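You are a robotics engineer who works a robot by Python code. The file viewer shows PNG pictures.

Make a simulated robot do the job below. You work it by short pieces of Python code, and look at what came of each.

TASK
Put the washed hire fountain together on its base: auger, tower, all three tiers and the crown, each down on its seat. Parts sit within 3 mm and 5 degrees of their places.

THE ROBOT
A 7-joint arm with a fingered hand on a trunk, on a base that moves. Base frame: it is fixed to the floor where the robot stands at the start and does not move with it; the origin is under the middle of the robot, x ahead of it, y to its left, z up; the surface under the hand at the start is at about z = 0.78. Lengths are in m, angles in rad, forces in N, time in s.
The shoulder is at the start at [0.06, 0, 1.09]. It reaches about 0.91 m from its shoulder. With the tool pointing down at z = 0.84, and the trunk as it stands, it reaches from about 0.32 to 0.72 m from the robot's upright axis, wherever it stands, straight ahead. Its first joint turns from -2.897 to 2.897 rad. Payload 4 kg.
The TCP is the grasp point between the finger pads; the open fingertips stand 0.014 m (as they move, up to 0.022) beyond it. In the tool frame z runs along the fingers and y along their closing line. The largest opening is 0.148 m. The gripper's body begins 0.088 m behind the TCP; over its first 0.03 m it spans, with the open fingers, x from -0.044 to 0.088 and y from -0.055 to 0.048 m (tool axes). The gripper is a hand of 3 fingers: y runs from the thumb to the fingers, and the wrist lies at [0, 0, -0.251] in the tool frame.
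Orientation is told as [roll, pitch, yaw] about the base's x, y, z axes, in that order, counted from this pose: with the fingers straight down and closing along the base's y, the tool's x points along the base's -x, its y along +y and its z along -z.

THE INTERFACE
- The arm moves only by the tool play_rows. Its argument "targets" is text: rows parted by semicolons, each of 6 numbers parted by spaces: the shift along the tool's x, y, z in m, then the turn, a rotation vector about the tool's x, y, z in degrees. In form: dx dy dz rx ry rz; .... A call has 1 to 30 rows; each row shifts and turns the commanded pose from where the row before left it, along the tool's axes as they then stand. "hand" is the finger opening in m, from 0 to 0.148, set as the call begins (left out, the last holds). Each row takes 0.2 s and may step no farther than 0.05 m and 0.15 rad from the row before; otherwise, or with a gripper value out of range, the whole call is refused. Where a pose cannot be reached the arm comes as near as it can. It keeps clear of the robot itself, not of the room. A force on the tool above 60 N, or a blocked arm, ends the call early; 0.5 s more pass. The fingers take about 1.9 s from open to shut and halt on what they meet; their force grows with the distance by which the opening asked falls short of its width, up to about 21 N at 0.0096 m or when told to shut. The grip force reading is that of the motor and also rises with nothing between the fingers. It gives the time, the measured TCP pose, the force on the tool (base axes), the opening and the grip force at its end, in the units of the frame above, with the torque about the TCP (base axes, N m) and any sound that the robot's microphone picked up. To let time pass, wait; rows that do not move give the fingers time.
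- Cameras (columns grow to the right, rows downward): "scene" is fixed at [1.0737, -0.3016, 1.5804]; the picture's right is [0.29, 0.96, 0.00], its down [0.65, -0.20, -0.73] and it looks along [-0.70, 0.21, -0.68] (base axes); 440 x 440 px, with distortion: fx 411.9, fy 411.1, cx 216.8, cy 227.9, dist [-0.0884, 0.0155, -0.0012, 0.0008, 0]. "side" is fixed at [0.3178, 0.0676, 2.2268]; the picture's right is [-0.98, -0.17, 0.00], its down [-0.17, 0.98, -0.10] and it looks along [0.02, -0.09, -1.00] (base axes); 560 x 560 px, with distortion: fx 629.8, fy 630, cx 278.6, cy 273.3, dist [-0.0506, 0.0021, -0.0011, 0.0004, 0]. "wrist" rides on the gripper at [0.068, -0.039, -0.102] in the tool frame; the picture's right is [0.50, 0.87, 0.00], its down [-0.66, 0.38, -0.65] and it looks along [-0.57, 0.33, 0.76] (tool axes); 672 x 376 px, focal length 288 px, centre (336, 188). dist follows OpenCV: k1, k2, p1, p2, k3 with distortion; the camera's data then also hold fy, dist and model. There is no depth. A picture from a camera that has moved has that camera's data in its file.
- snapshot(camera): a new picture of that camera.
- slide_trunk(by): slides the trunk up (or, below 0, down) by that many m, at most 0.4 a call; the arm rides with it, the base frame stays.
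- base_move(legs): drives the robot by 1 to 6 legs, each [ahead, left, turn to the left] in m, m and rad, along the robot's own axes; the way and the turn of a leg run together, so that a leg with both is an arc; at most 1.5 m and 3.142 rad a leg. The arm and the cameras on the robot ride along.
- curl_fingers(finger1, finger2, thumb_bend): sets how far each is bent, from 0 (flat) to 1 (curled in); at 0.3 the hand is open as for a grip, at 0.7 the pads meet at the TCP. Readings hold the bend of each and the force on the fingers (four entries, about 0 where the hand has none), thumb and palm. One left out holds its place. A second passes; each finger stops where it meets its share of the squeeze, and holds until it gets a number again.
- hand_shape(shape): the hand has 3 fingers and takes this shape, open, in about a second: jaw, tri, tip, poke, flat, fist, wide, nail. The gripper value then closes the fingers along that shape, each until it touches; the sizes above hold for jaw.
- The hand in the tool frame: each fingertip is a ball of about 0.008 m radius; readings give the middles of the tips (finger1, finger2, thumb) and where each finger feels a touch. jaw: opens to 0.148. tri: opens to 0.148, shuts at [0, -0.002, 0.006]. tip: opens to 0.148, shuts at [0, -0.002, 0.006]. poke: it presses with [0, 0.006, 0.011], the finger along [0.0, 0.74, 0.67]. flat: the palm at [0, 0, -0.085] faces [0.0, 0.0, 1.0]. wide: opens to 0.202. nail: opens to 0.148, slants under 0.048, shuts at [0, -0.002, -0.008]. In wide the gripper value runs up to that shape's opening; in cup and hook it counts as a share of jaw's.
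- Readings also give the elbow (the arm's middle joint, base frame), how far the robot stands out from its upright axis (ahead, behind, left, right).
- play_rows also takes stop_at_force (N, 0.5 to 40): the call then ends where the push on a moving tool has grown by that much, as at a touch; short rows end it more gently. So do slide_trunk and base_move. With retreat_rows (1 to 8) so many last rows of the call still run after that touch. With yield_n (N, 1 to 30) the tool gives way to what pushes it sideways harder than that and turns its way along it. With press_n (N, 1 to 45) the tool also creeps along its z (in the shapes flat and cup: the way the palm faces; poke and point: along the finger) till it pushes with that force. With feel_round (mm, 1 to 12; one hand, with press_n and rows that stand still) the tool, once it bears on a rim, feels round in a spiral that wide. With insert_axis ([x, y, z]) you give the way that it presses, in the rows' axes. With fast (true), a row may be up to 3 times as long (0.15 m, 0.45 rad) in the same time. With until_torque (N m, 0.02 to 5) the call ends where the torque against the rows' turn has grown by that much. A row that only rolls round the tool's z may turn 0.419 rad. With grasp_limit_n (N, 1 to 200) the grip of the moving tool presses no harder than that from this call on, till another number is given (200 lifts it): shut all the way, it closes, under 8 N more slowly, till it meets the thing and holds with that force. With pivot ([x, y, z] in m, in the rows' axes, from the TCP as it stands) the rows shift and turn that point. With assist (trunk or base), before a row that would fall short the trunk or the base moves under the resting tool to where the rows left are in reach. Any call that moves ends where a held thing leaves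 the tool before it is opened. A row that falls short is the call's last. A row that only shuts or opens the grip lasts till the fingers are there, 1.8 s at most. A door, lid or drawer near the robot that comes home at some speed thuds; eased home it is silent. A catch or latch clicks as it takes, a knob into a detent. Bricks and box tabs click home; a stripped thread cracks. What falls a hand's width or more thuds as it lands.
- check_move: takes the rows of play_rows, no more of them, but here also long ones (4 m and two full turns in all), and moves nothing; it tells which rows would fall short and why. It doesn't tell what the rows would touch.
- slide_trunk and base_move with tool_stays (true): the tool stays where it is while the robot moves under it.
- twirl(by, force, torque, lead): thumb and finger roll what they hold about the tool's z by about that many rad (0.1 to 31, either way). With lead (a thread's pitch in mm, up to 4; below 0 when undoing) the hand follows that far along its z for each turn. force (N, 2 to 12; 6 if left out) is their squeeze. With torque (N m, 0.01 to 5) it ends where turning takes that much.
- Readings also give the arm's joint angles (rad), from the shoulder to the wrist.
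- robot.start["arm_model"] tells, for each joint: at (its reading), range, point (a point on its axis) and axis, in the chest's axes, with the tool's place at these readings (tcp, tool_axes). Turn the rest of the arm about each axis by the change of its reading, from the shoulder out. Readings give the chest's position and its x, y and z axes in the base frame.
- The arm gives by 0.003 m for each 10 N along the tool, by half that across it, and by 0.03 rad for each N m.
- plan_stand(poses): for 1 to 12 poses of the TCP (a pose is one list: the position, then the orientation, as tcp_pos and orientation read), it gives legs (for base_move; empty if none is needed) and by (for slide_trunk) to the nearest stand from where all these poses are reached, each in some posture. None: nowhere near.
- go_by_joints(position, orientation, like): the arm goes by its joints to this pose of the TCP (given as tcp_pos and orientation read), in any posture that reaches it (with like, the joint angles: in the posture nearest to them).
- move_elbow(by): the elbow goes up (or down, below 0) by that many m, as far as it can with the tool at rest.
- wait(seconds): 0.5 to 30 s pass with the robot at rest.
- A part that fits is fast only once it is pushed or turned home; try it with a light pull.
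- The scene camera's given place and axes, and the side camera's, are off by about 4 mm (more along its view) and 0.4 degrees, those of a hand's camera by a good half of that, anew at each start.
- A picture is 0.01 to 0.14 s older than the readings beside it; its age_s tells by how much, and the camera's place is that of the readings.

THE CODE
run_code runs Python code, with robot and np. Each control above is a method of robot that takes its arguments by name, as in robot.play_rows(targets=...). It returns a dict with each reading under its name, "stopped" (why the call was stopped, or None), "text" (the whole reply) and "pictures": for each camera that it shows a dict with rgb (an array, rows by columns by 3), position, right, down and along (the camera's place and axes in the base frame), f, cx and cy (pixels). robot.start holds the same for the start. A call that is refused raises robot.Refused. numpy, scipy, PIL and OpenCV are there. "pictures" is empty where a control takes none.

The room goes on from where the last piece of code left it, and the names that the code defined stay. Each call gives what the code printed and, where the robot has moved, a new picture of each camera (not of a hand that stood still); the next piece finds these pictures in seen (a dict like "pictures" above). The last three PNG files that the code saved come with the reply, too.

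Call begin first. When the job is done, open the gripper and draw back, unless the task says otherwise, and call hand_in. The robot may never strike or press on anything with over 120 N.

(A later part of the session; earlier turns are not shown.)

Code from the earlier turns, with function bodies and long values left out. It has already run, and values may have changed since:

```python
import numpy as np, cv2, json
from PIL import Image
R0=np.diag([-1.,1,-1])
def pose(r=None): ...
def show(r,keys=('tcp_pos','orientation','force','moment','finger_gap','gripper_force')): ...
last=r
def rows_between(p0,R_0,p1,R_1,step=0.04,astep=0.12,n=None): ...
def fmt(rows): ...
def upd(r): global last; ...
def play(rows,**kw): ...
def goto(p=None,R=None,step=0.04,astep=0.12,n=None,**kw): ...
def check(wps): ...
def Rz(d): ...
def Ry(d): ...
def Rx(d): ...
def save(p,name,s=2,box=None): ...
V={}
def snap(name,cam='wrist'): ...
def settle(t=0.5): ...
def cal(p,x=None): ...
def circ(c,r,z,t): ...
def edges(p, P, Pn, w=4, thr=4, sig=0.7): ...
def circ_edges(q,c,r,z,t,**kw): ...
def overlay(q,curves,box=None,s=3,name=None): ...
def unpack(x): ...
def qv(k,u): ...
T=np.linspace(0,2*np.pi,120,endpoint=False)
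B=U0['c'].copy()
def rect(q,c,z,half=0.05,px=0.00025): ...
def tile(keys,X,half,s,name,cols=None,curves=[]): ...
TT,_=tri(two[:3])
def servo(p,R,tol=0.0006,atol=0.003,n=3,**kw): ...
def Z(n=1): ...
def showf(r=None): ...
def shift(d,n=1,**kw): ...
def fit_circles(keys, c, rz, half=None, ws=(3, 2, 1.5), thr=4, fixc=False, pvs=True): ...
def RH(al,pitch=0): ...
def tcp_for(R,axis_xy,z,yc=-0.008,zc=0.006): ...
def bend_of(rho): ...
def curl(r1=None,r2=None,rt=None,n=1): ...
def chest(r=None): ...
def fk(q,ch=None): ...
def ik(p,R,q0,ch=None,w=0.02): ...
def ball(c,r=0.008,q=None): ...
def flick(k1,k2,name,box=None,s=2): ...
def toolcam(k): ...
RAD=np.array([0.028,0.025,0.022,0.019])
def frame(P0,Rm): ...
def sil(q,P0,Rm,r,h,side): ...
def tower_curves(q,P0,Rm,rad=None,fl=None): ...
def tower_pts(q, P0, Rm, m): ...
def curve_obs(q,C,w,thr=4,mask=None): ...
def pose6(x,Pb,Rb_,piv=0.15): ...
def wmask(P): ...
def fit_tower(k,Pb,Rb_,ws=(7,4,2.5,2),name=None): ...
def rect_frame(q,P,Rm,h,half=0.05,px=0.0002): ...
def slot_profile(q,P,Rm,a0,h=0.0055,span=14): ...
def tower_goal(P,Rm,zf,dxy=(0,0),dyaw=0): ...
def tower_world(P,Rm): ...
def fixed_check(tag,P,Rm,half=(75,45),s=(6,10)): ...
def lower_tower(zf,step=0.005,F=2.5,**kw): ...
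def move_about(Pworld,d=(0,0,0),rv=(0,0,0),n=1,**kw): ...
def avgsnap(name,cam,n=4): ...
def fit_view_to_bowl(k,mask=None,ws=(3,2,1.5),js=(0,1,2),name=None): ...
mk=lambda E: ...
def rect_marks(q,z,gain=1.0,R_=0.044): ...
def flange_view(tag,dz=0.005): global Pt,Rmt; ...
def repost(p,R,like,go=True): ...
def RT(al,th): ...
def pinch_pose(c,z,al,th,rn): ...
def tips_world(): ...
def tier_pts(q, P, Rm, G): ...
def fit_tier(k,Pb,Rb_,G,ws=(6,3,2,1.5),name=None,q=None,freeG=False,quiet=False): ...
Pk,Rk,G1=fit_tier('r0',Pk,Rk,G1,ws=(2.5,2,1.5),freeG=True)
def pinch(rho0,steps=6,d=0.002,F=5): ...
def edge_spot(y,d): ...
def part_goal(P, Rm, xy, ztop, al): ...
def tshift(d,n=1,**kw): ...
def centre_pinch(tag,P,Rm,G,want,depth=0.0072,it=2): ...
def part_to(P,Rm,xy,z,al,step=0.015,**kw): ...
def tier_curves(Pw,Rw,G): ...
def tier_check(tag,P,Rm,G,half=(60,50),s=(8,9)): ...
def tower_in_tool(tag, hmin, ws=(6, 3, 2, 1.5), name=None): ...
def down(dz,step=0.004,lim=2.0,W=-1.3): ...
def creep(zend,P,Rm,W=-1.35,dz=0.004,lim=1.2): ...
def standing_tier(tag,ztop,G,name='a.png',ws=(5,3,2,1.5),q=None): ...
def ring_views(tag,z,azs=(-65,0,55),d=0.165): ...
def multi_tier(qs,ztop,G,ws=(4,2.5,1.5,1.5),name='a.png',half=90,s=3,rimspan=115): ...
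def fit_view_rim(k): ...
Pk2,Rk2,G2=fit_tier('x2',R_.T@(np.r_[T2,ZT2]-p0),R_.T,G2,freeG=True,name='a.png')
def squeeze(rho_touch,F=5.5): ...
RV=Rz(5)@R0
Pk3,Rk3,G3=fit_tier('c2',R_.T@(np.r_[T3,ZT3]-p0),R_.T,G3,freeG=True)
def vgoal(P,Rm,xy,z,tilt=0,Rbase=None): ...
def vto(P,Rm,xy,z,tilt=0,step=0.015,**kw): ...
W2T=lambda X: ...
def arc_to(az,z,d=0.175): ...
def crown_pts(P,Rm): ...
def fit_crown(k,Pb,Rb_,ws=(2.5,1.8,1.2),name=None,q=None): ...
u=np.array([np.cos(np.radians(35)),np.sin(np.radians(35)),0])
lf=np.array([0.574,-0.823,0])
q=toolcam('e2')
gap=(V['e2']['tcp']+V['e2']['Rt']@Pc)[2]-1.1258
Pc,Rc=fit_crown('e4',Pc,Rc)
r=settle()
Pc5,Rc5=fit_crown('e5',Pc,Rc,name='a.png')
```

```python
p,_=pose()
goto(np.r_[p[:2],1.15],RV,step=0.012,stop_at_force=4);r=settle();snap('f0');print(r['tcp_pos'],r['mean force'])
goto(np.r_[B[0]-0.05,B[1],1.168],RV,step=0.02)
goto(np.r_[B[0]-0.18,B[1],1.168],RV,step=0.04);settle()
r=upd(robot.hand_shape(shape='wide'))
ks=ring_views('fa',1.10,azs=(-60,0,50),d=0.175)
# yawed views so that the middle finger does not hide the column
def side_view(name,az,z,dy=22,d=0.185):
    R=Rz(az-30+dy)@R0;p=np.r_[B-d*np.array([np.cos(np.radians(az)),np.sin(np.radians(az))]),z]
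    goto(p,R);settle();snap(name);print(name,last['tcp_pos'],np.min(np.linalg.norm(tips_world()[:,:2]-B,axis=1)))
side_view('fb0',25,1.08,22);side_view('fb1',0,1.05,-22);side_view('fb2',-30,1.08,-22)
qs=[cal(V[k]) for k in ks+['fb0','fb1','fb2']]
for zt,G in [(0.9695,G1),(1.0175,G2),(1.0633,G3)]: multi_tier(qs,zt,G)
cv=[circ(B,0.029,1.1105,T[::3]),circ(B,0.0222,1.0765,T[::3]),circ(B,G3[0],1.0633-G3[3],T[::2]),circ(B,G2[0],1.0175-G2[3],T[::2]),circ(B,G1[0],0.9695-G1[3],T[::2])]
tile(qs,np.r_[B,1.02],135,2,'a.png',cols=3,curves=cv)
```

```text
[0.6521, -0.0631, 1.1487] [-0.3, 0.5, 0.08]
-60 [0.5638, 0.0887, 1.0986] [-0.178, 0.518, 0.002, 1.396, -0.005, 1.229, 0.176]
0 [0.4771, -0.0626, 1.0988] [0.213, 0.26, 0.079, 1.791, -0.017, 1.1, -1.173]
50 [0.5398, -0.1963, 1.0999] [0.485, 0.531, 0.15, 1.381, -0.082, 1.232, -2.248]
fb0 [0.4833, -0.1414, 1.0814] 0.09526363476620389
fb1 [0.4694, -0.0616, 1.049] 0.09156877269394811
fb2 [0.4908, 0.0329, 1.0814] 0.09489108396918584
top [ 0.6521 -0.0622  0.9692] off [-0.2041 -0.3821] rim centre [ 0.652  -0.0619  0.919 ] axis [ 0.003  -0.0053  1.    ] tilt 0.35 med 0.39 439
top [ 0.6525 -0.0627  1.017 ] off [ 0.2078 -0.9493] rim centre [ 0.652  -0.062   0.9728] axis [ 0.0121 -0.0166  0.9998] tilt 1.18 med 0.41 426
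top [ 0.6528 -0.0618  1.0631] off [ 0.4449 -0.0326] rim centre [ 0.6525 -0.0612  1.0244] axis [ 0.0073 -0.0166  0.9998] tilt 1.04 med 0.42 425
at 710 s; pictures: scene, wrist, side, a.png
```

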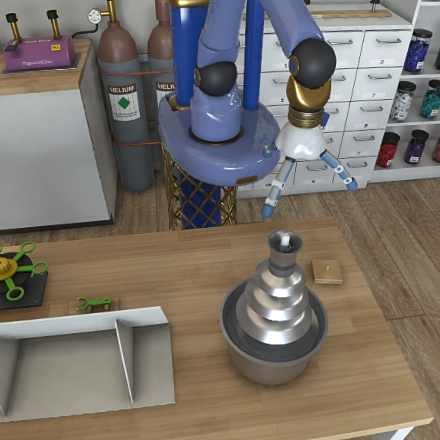

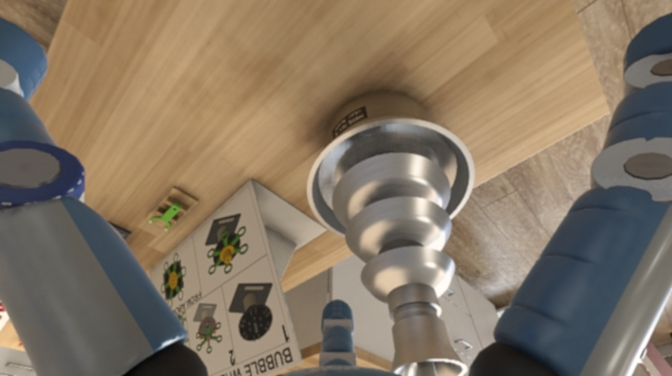

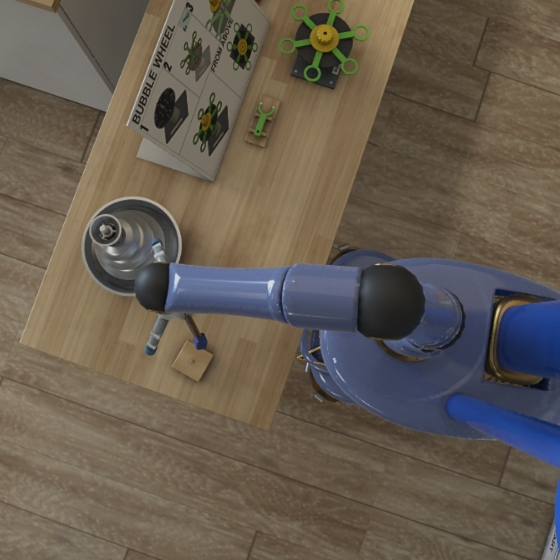

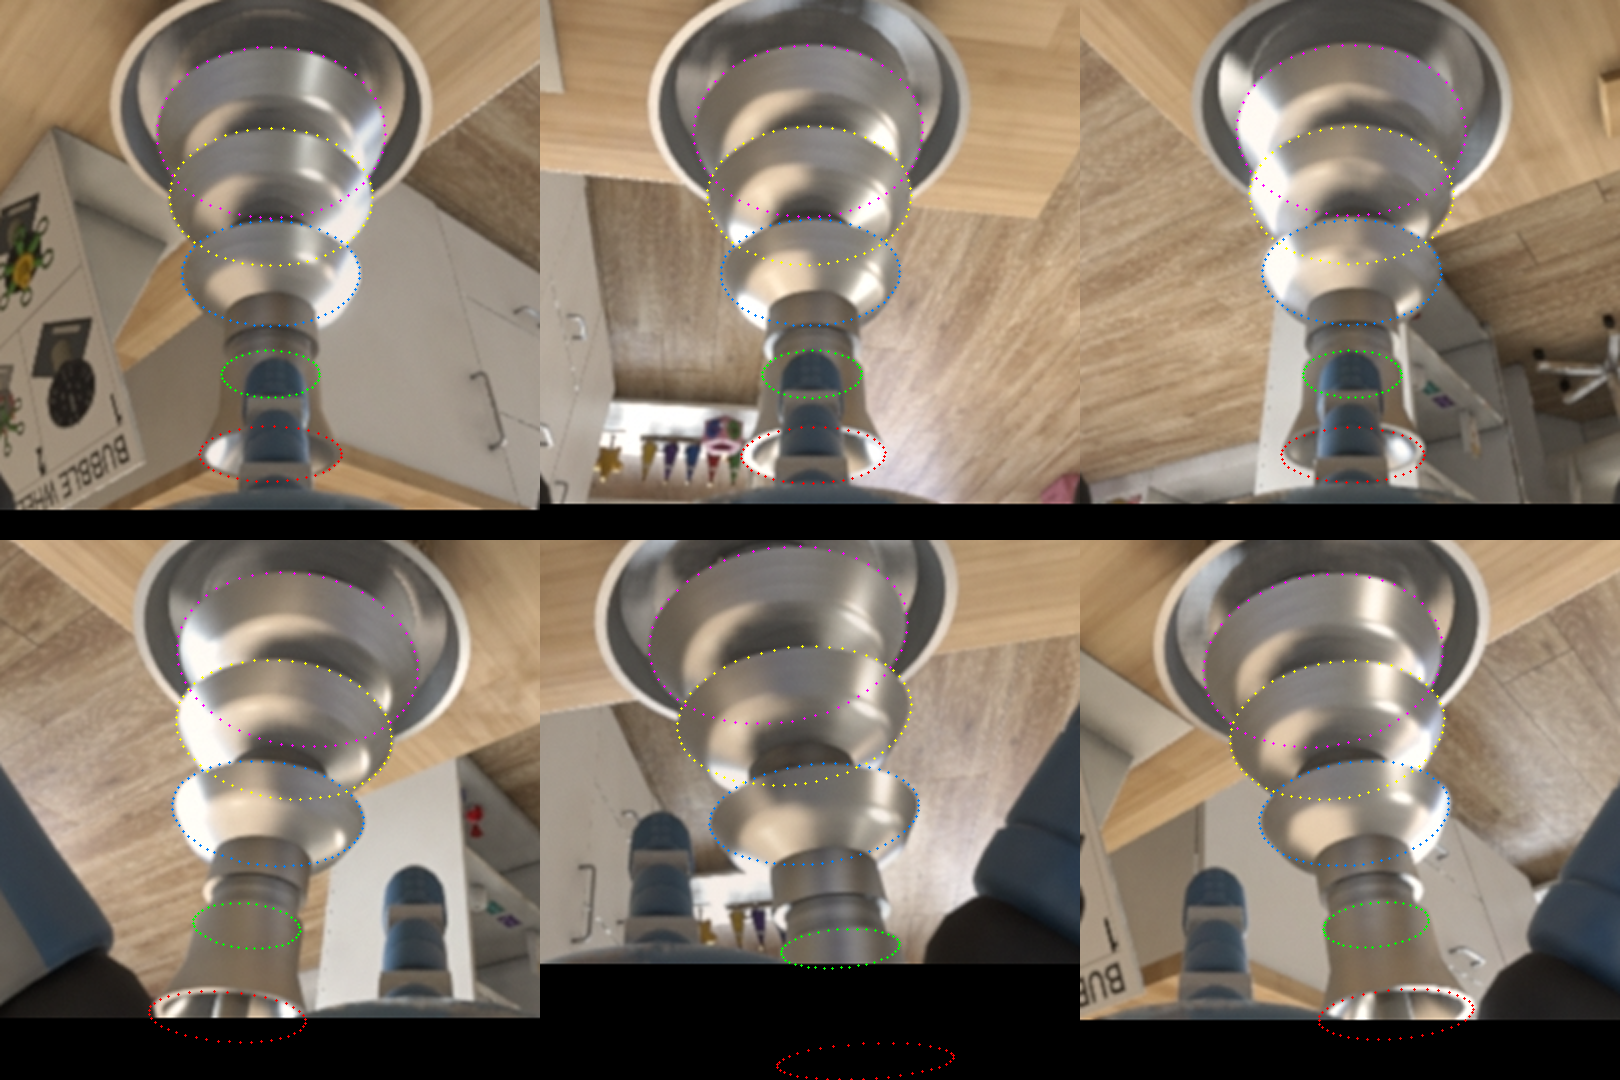

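```python
goto([0.42,0.0,1.12],Rz(-30)@R0,step=0.03)
r=upd(robot.hand_shape(shape='jaw'));play(Z(3),hand=0.148);r=settle(2.0);print(r['tcp_pos'],r['finger_gap'],r['mean force'])
sh=np.array([0.9692-G1[4],1.017-G2[4],1.0631-G3[4]]);print(sh)
for k in ['o0','q0','q1','q2','n2','m11']: print(k,V[k]['tcp'])
cvw=[circ(B,r_,z_,T[::4]) for r_,z_ in zip(RAD[:3],sh)]+[circ(B,0.0188,1.093,T[::4])]
cvt=[circ(TT[:2],r_,z_-0.870+0.779,T[::4]) for r_,z_ in zip(RAD[:3],sh)]+[circ(TT[:2],0.0188,1.093-0.870+0.779,T[::4])]
tile(['k0','k1','k2'],np.r_[TT[:2],0.90],120,2,'a.png',curves=cvt)
tile(['o0s','p0s'],np.r_[B,1.0],70,5,'b.png',curves=cvw)
s1=snap('fin_s','scene');s2=snap('fin_t','side')
S=robot.start['pictures']
Image.fromarray(np.vstack([np.hstack([cv2.resize(S['scene']['rgb'],(700,700)),cv2.resize(s1['rgb'],(700,700))]),np.hstack([cv2.resize(S['side']['rgb'],(700,700)),cv2.resize(s2['rgb'],(700,700))])])).save('c.png')
```

```text
[0.4204, -0.0013, 1.1183] 0.148 [-0.11, -0.07, -0.05]
[0.9495 0.9974 1.0437]
o0 [ 0.5315 -0.0781  1.0761]
q0 [ 0.4522 -0.1077  0.9266]
q1 [ 0.3948 -0.1435  0.923 ]
q2 [ 0.4558 -0.1725  0.9264]
n2 [ 0.6453 -0.0734  1.0285]
m11 [ 0.6492 -0.0743  1.0422]
at 716 s; pictures: scene, wrist, side, a.png, b.png, c.png
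```

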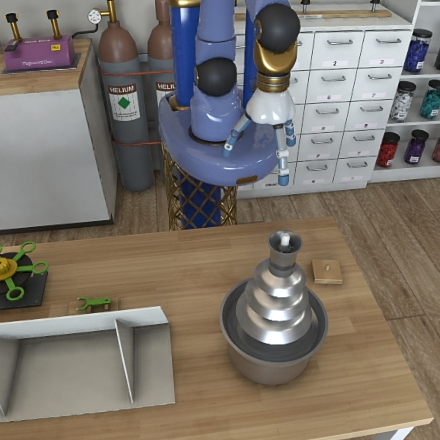

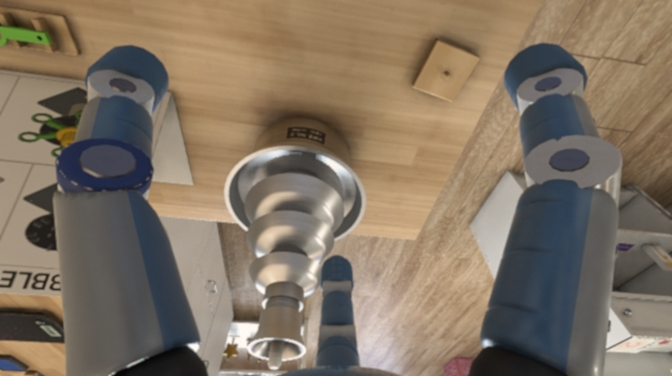

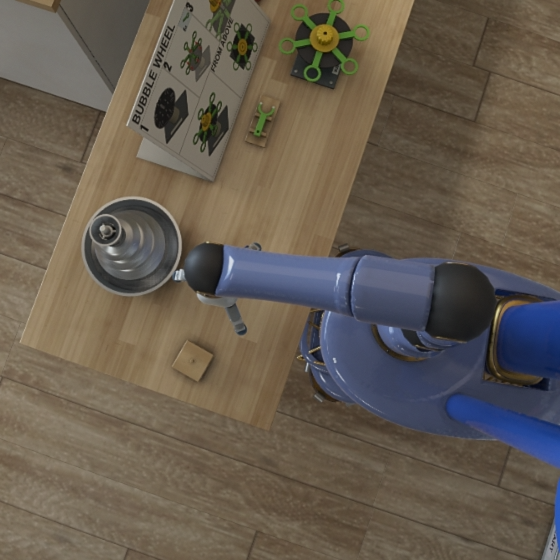

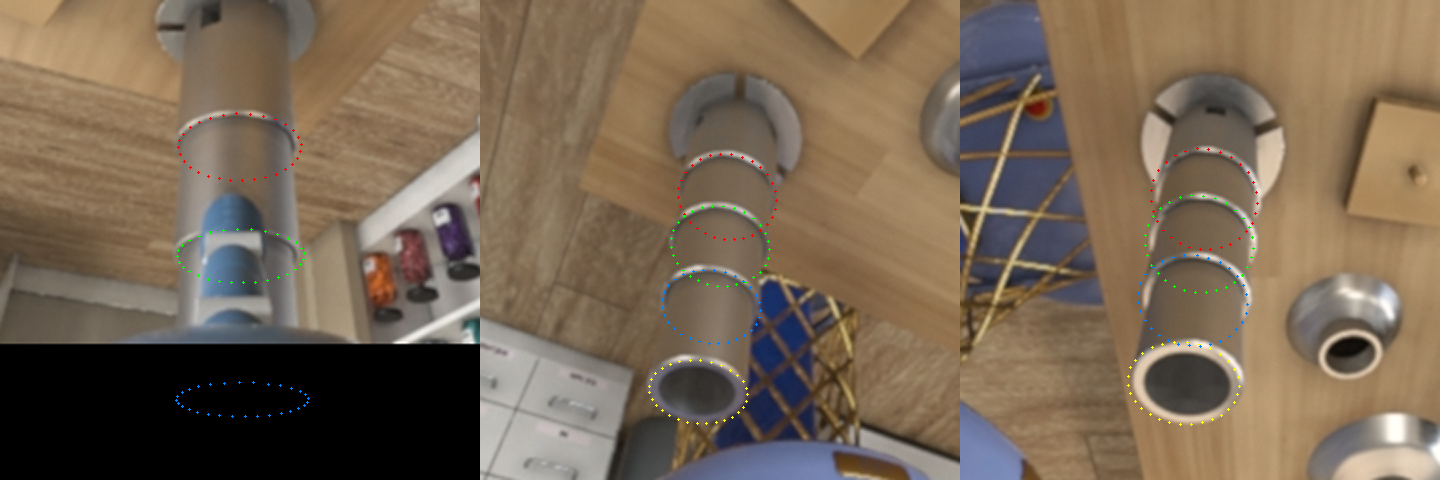

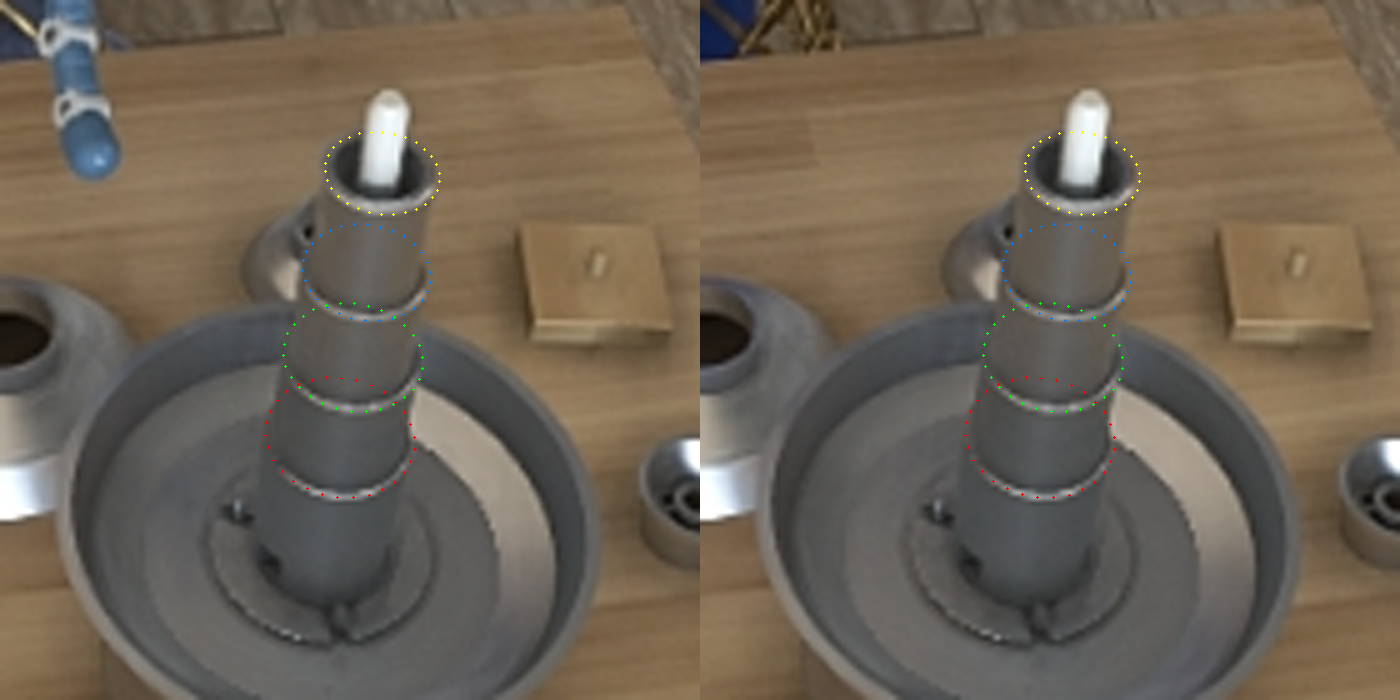

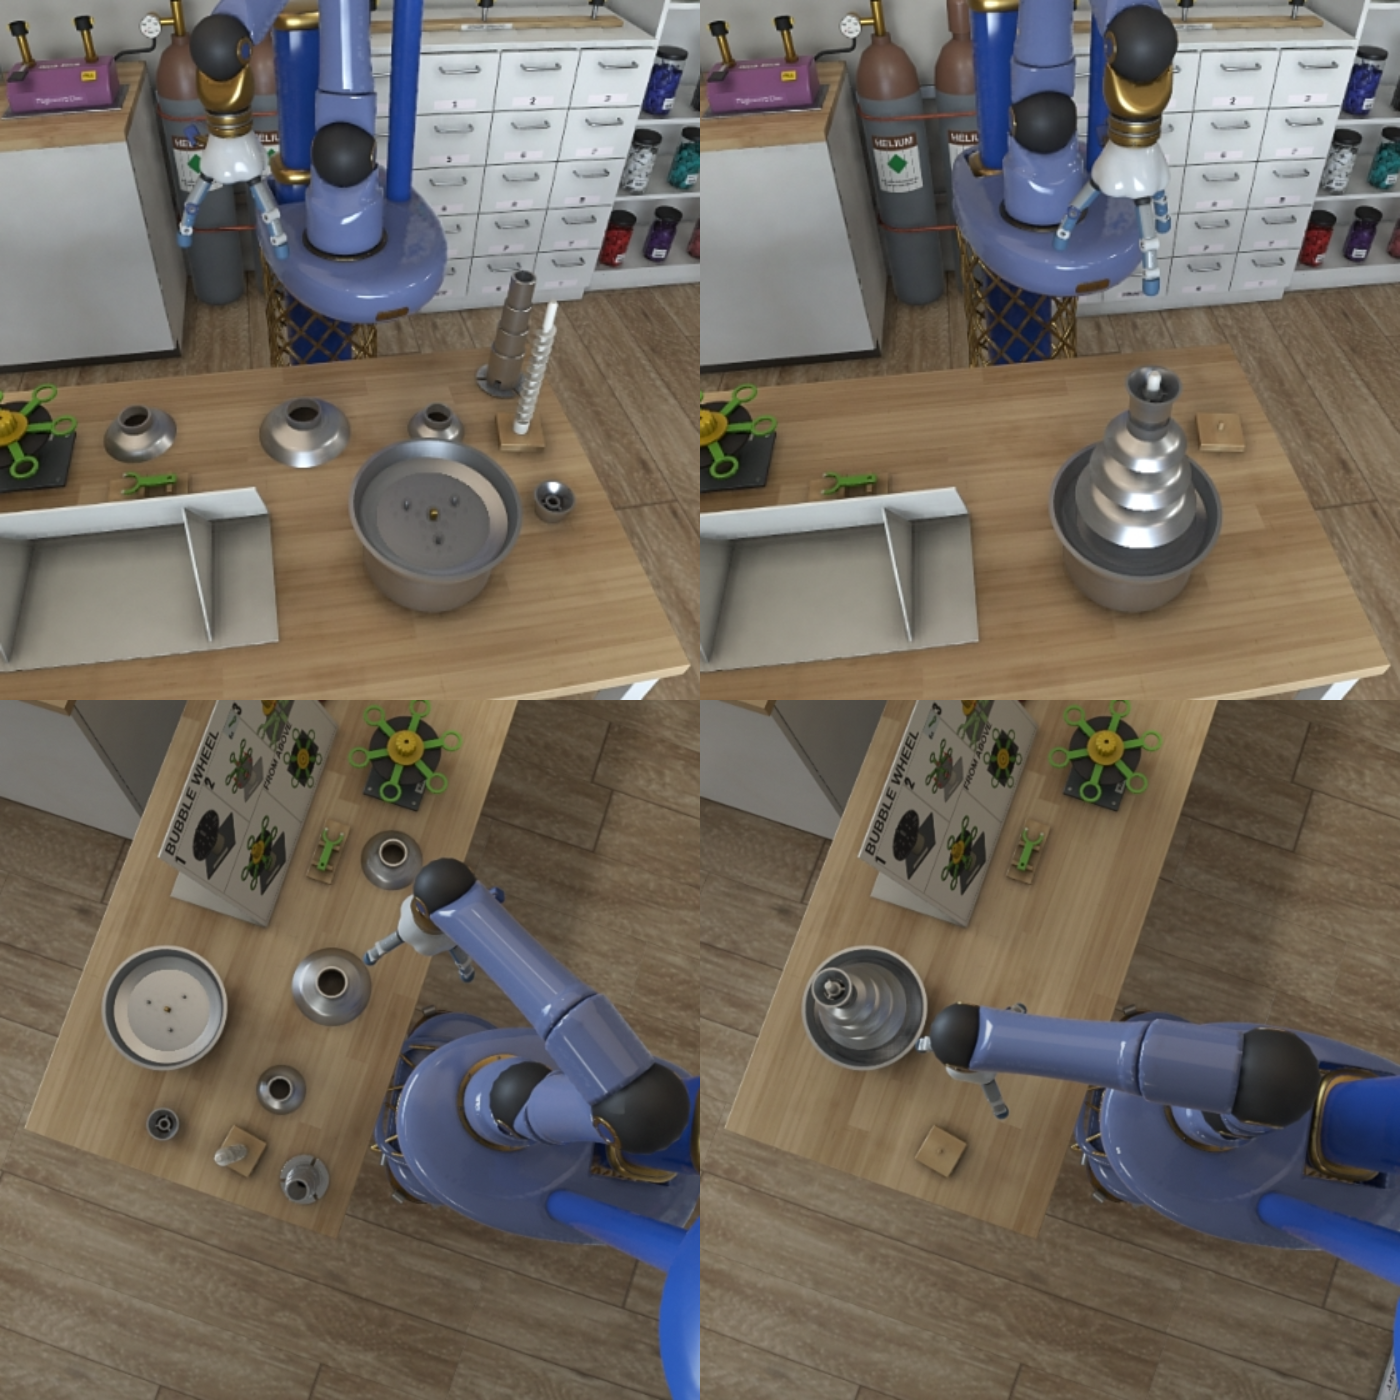

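Request:
hand_in()

```text
Handed in.
```

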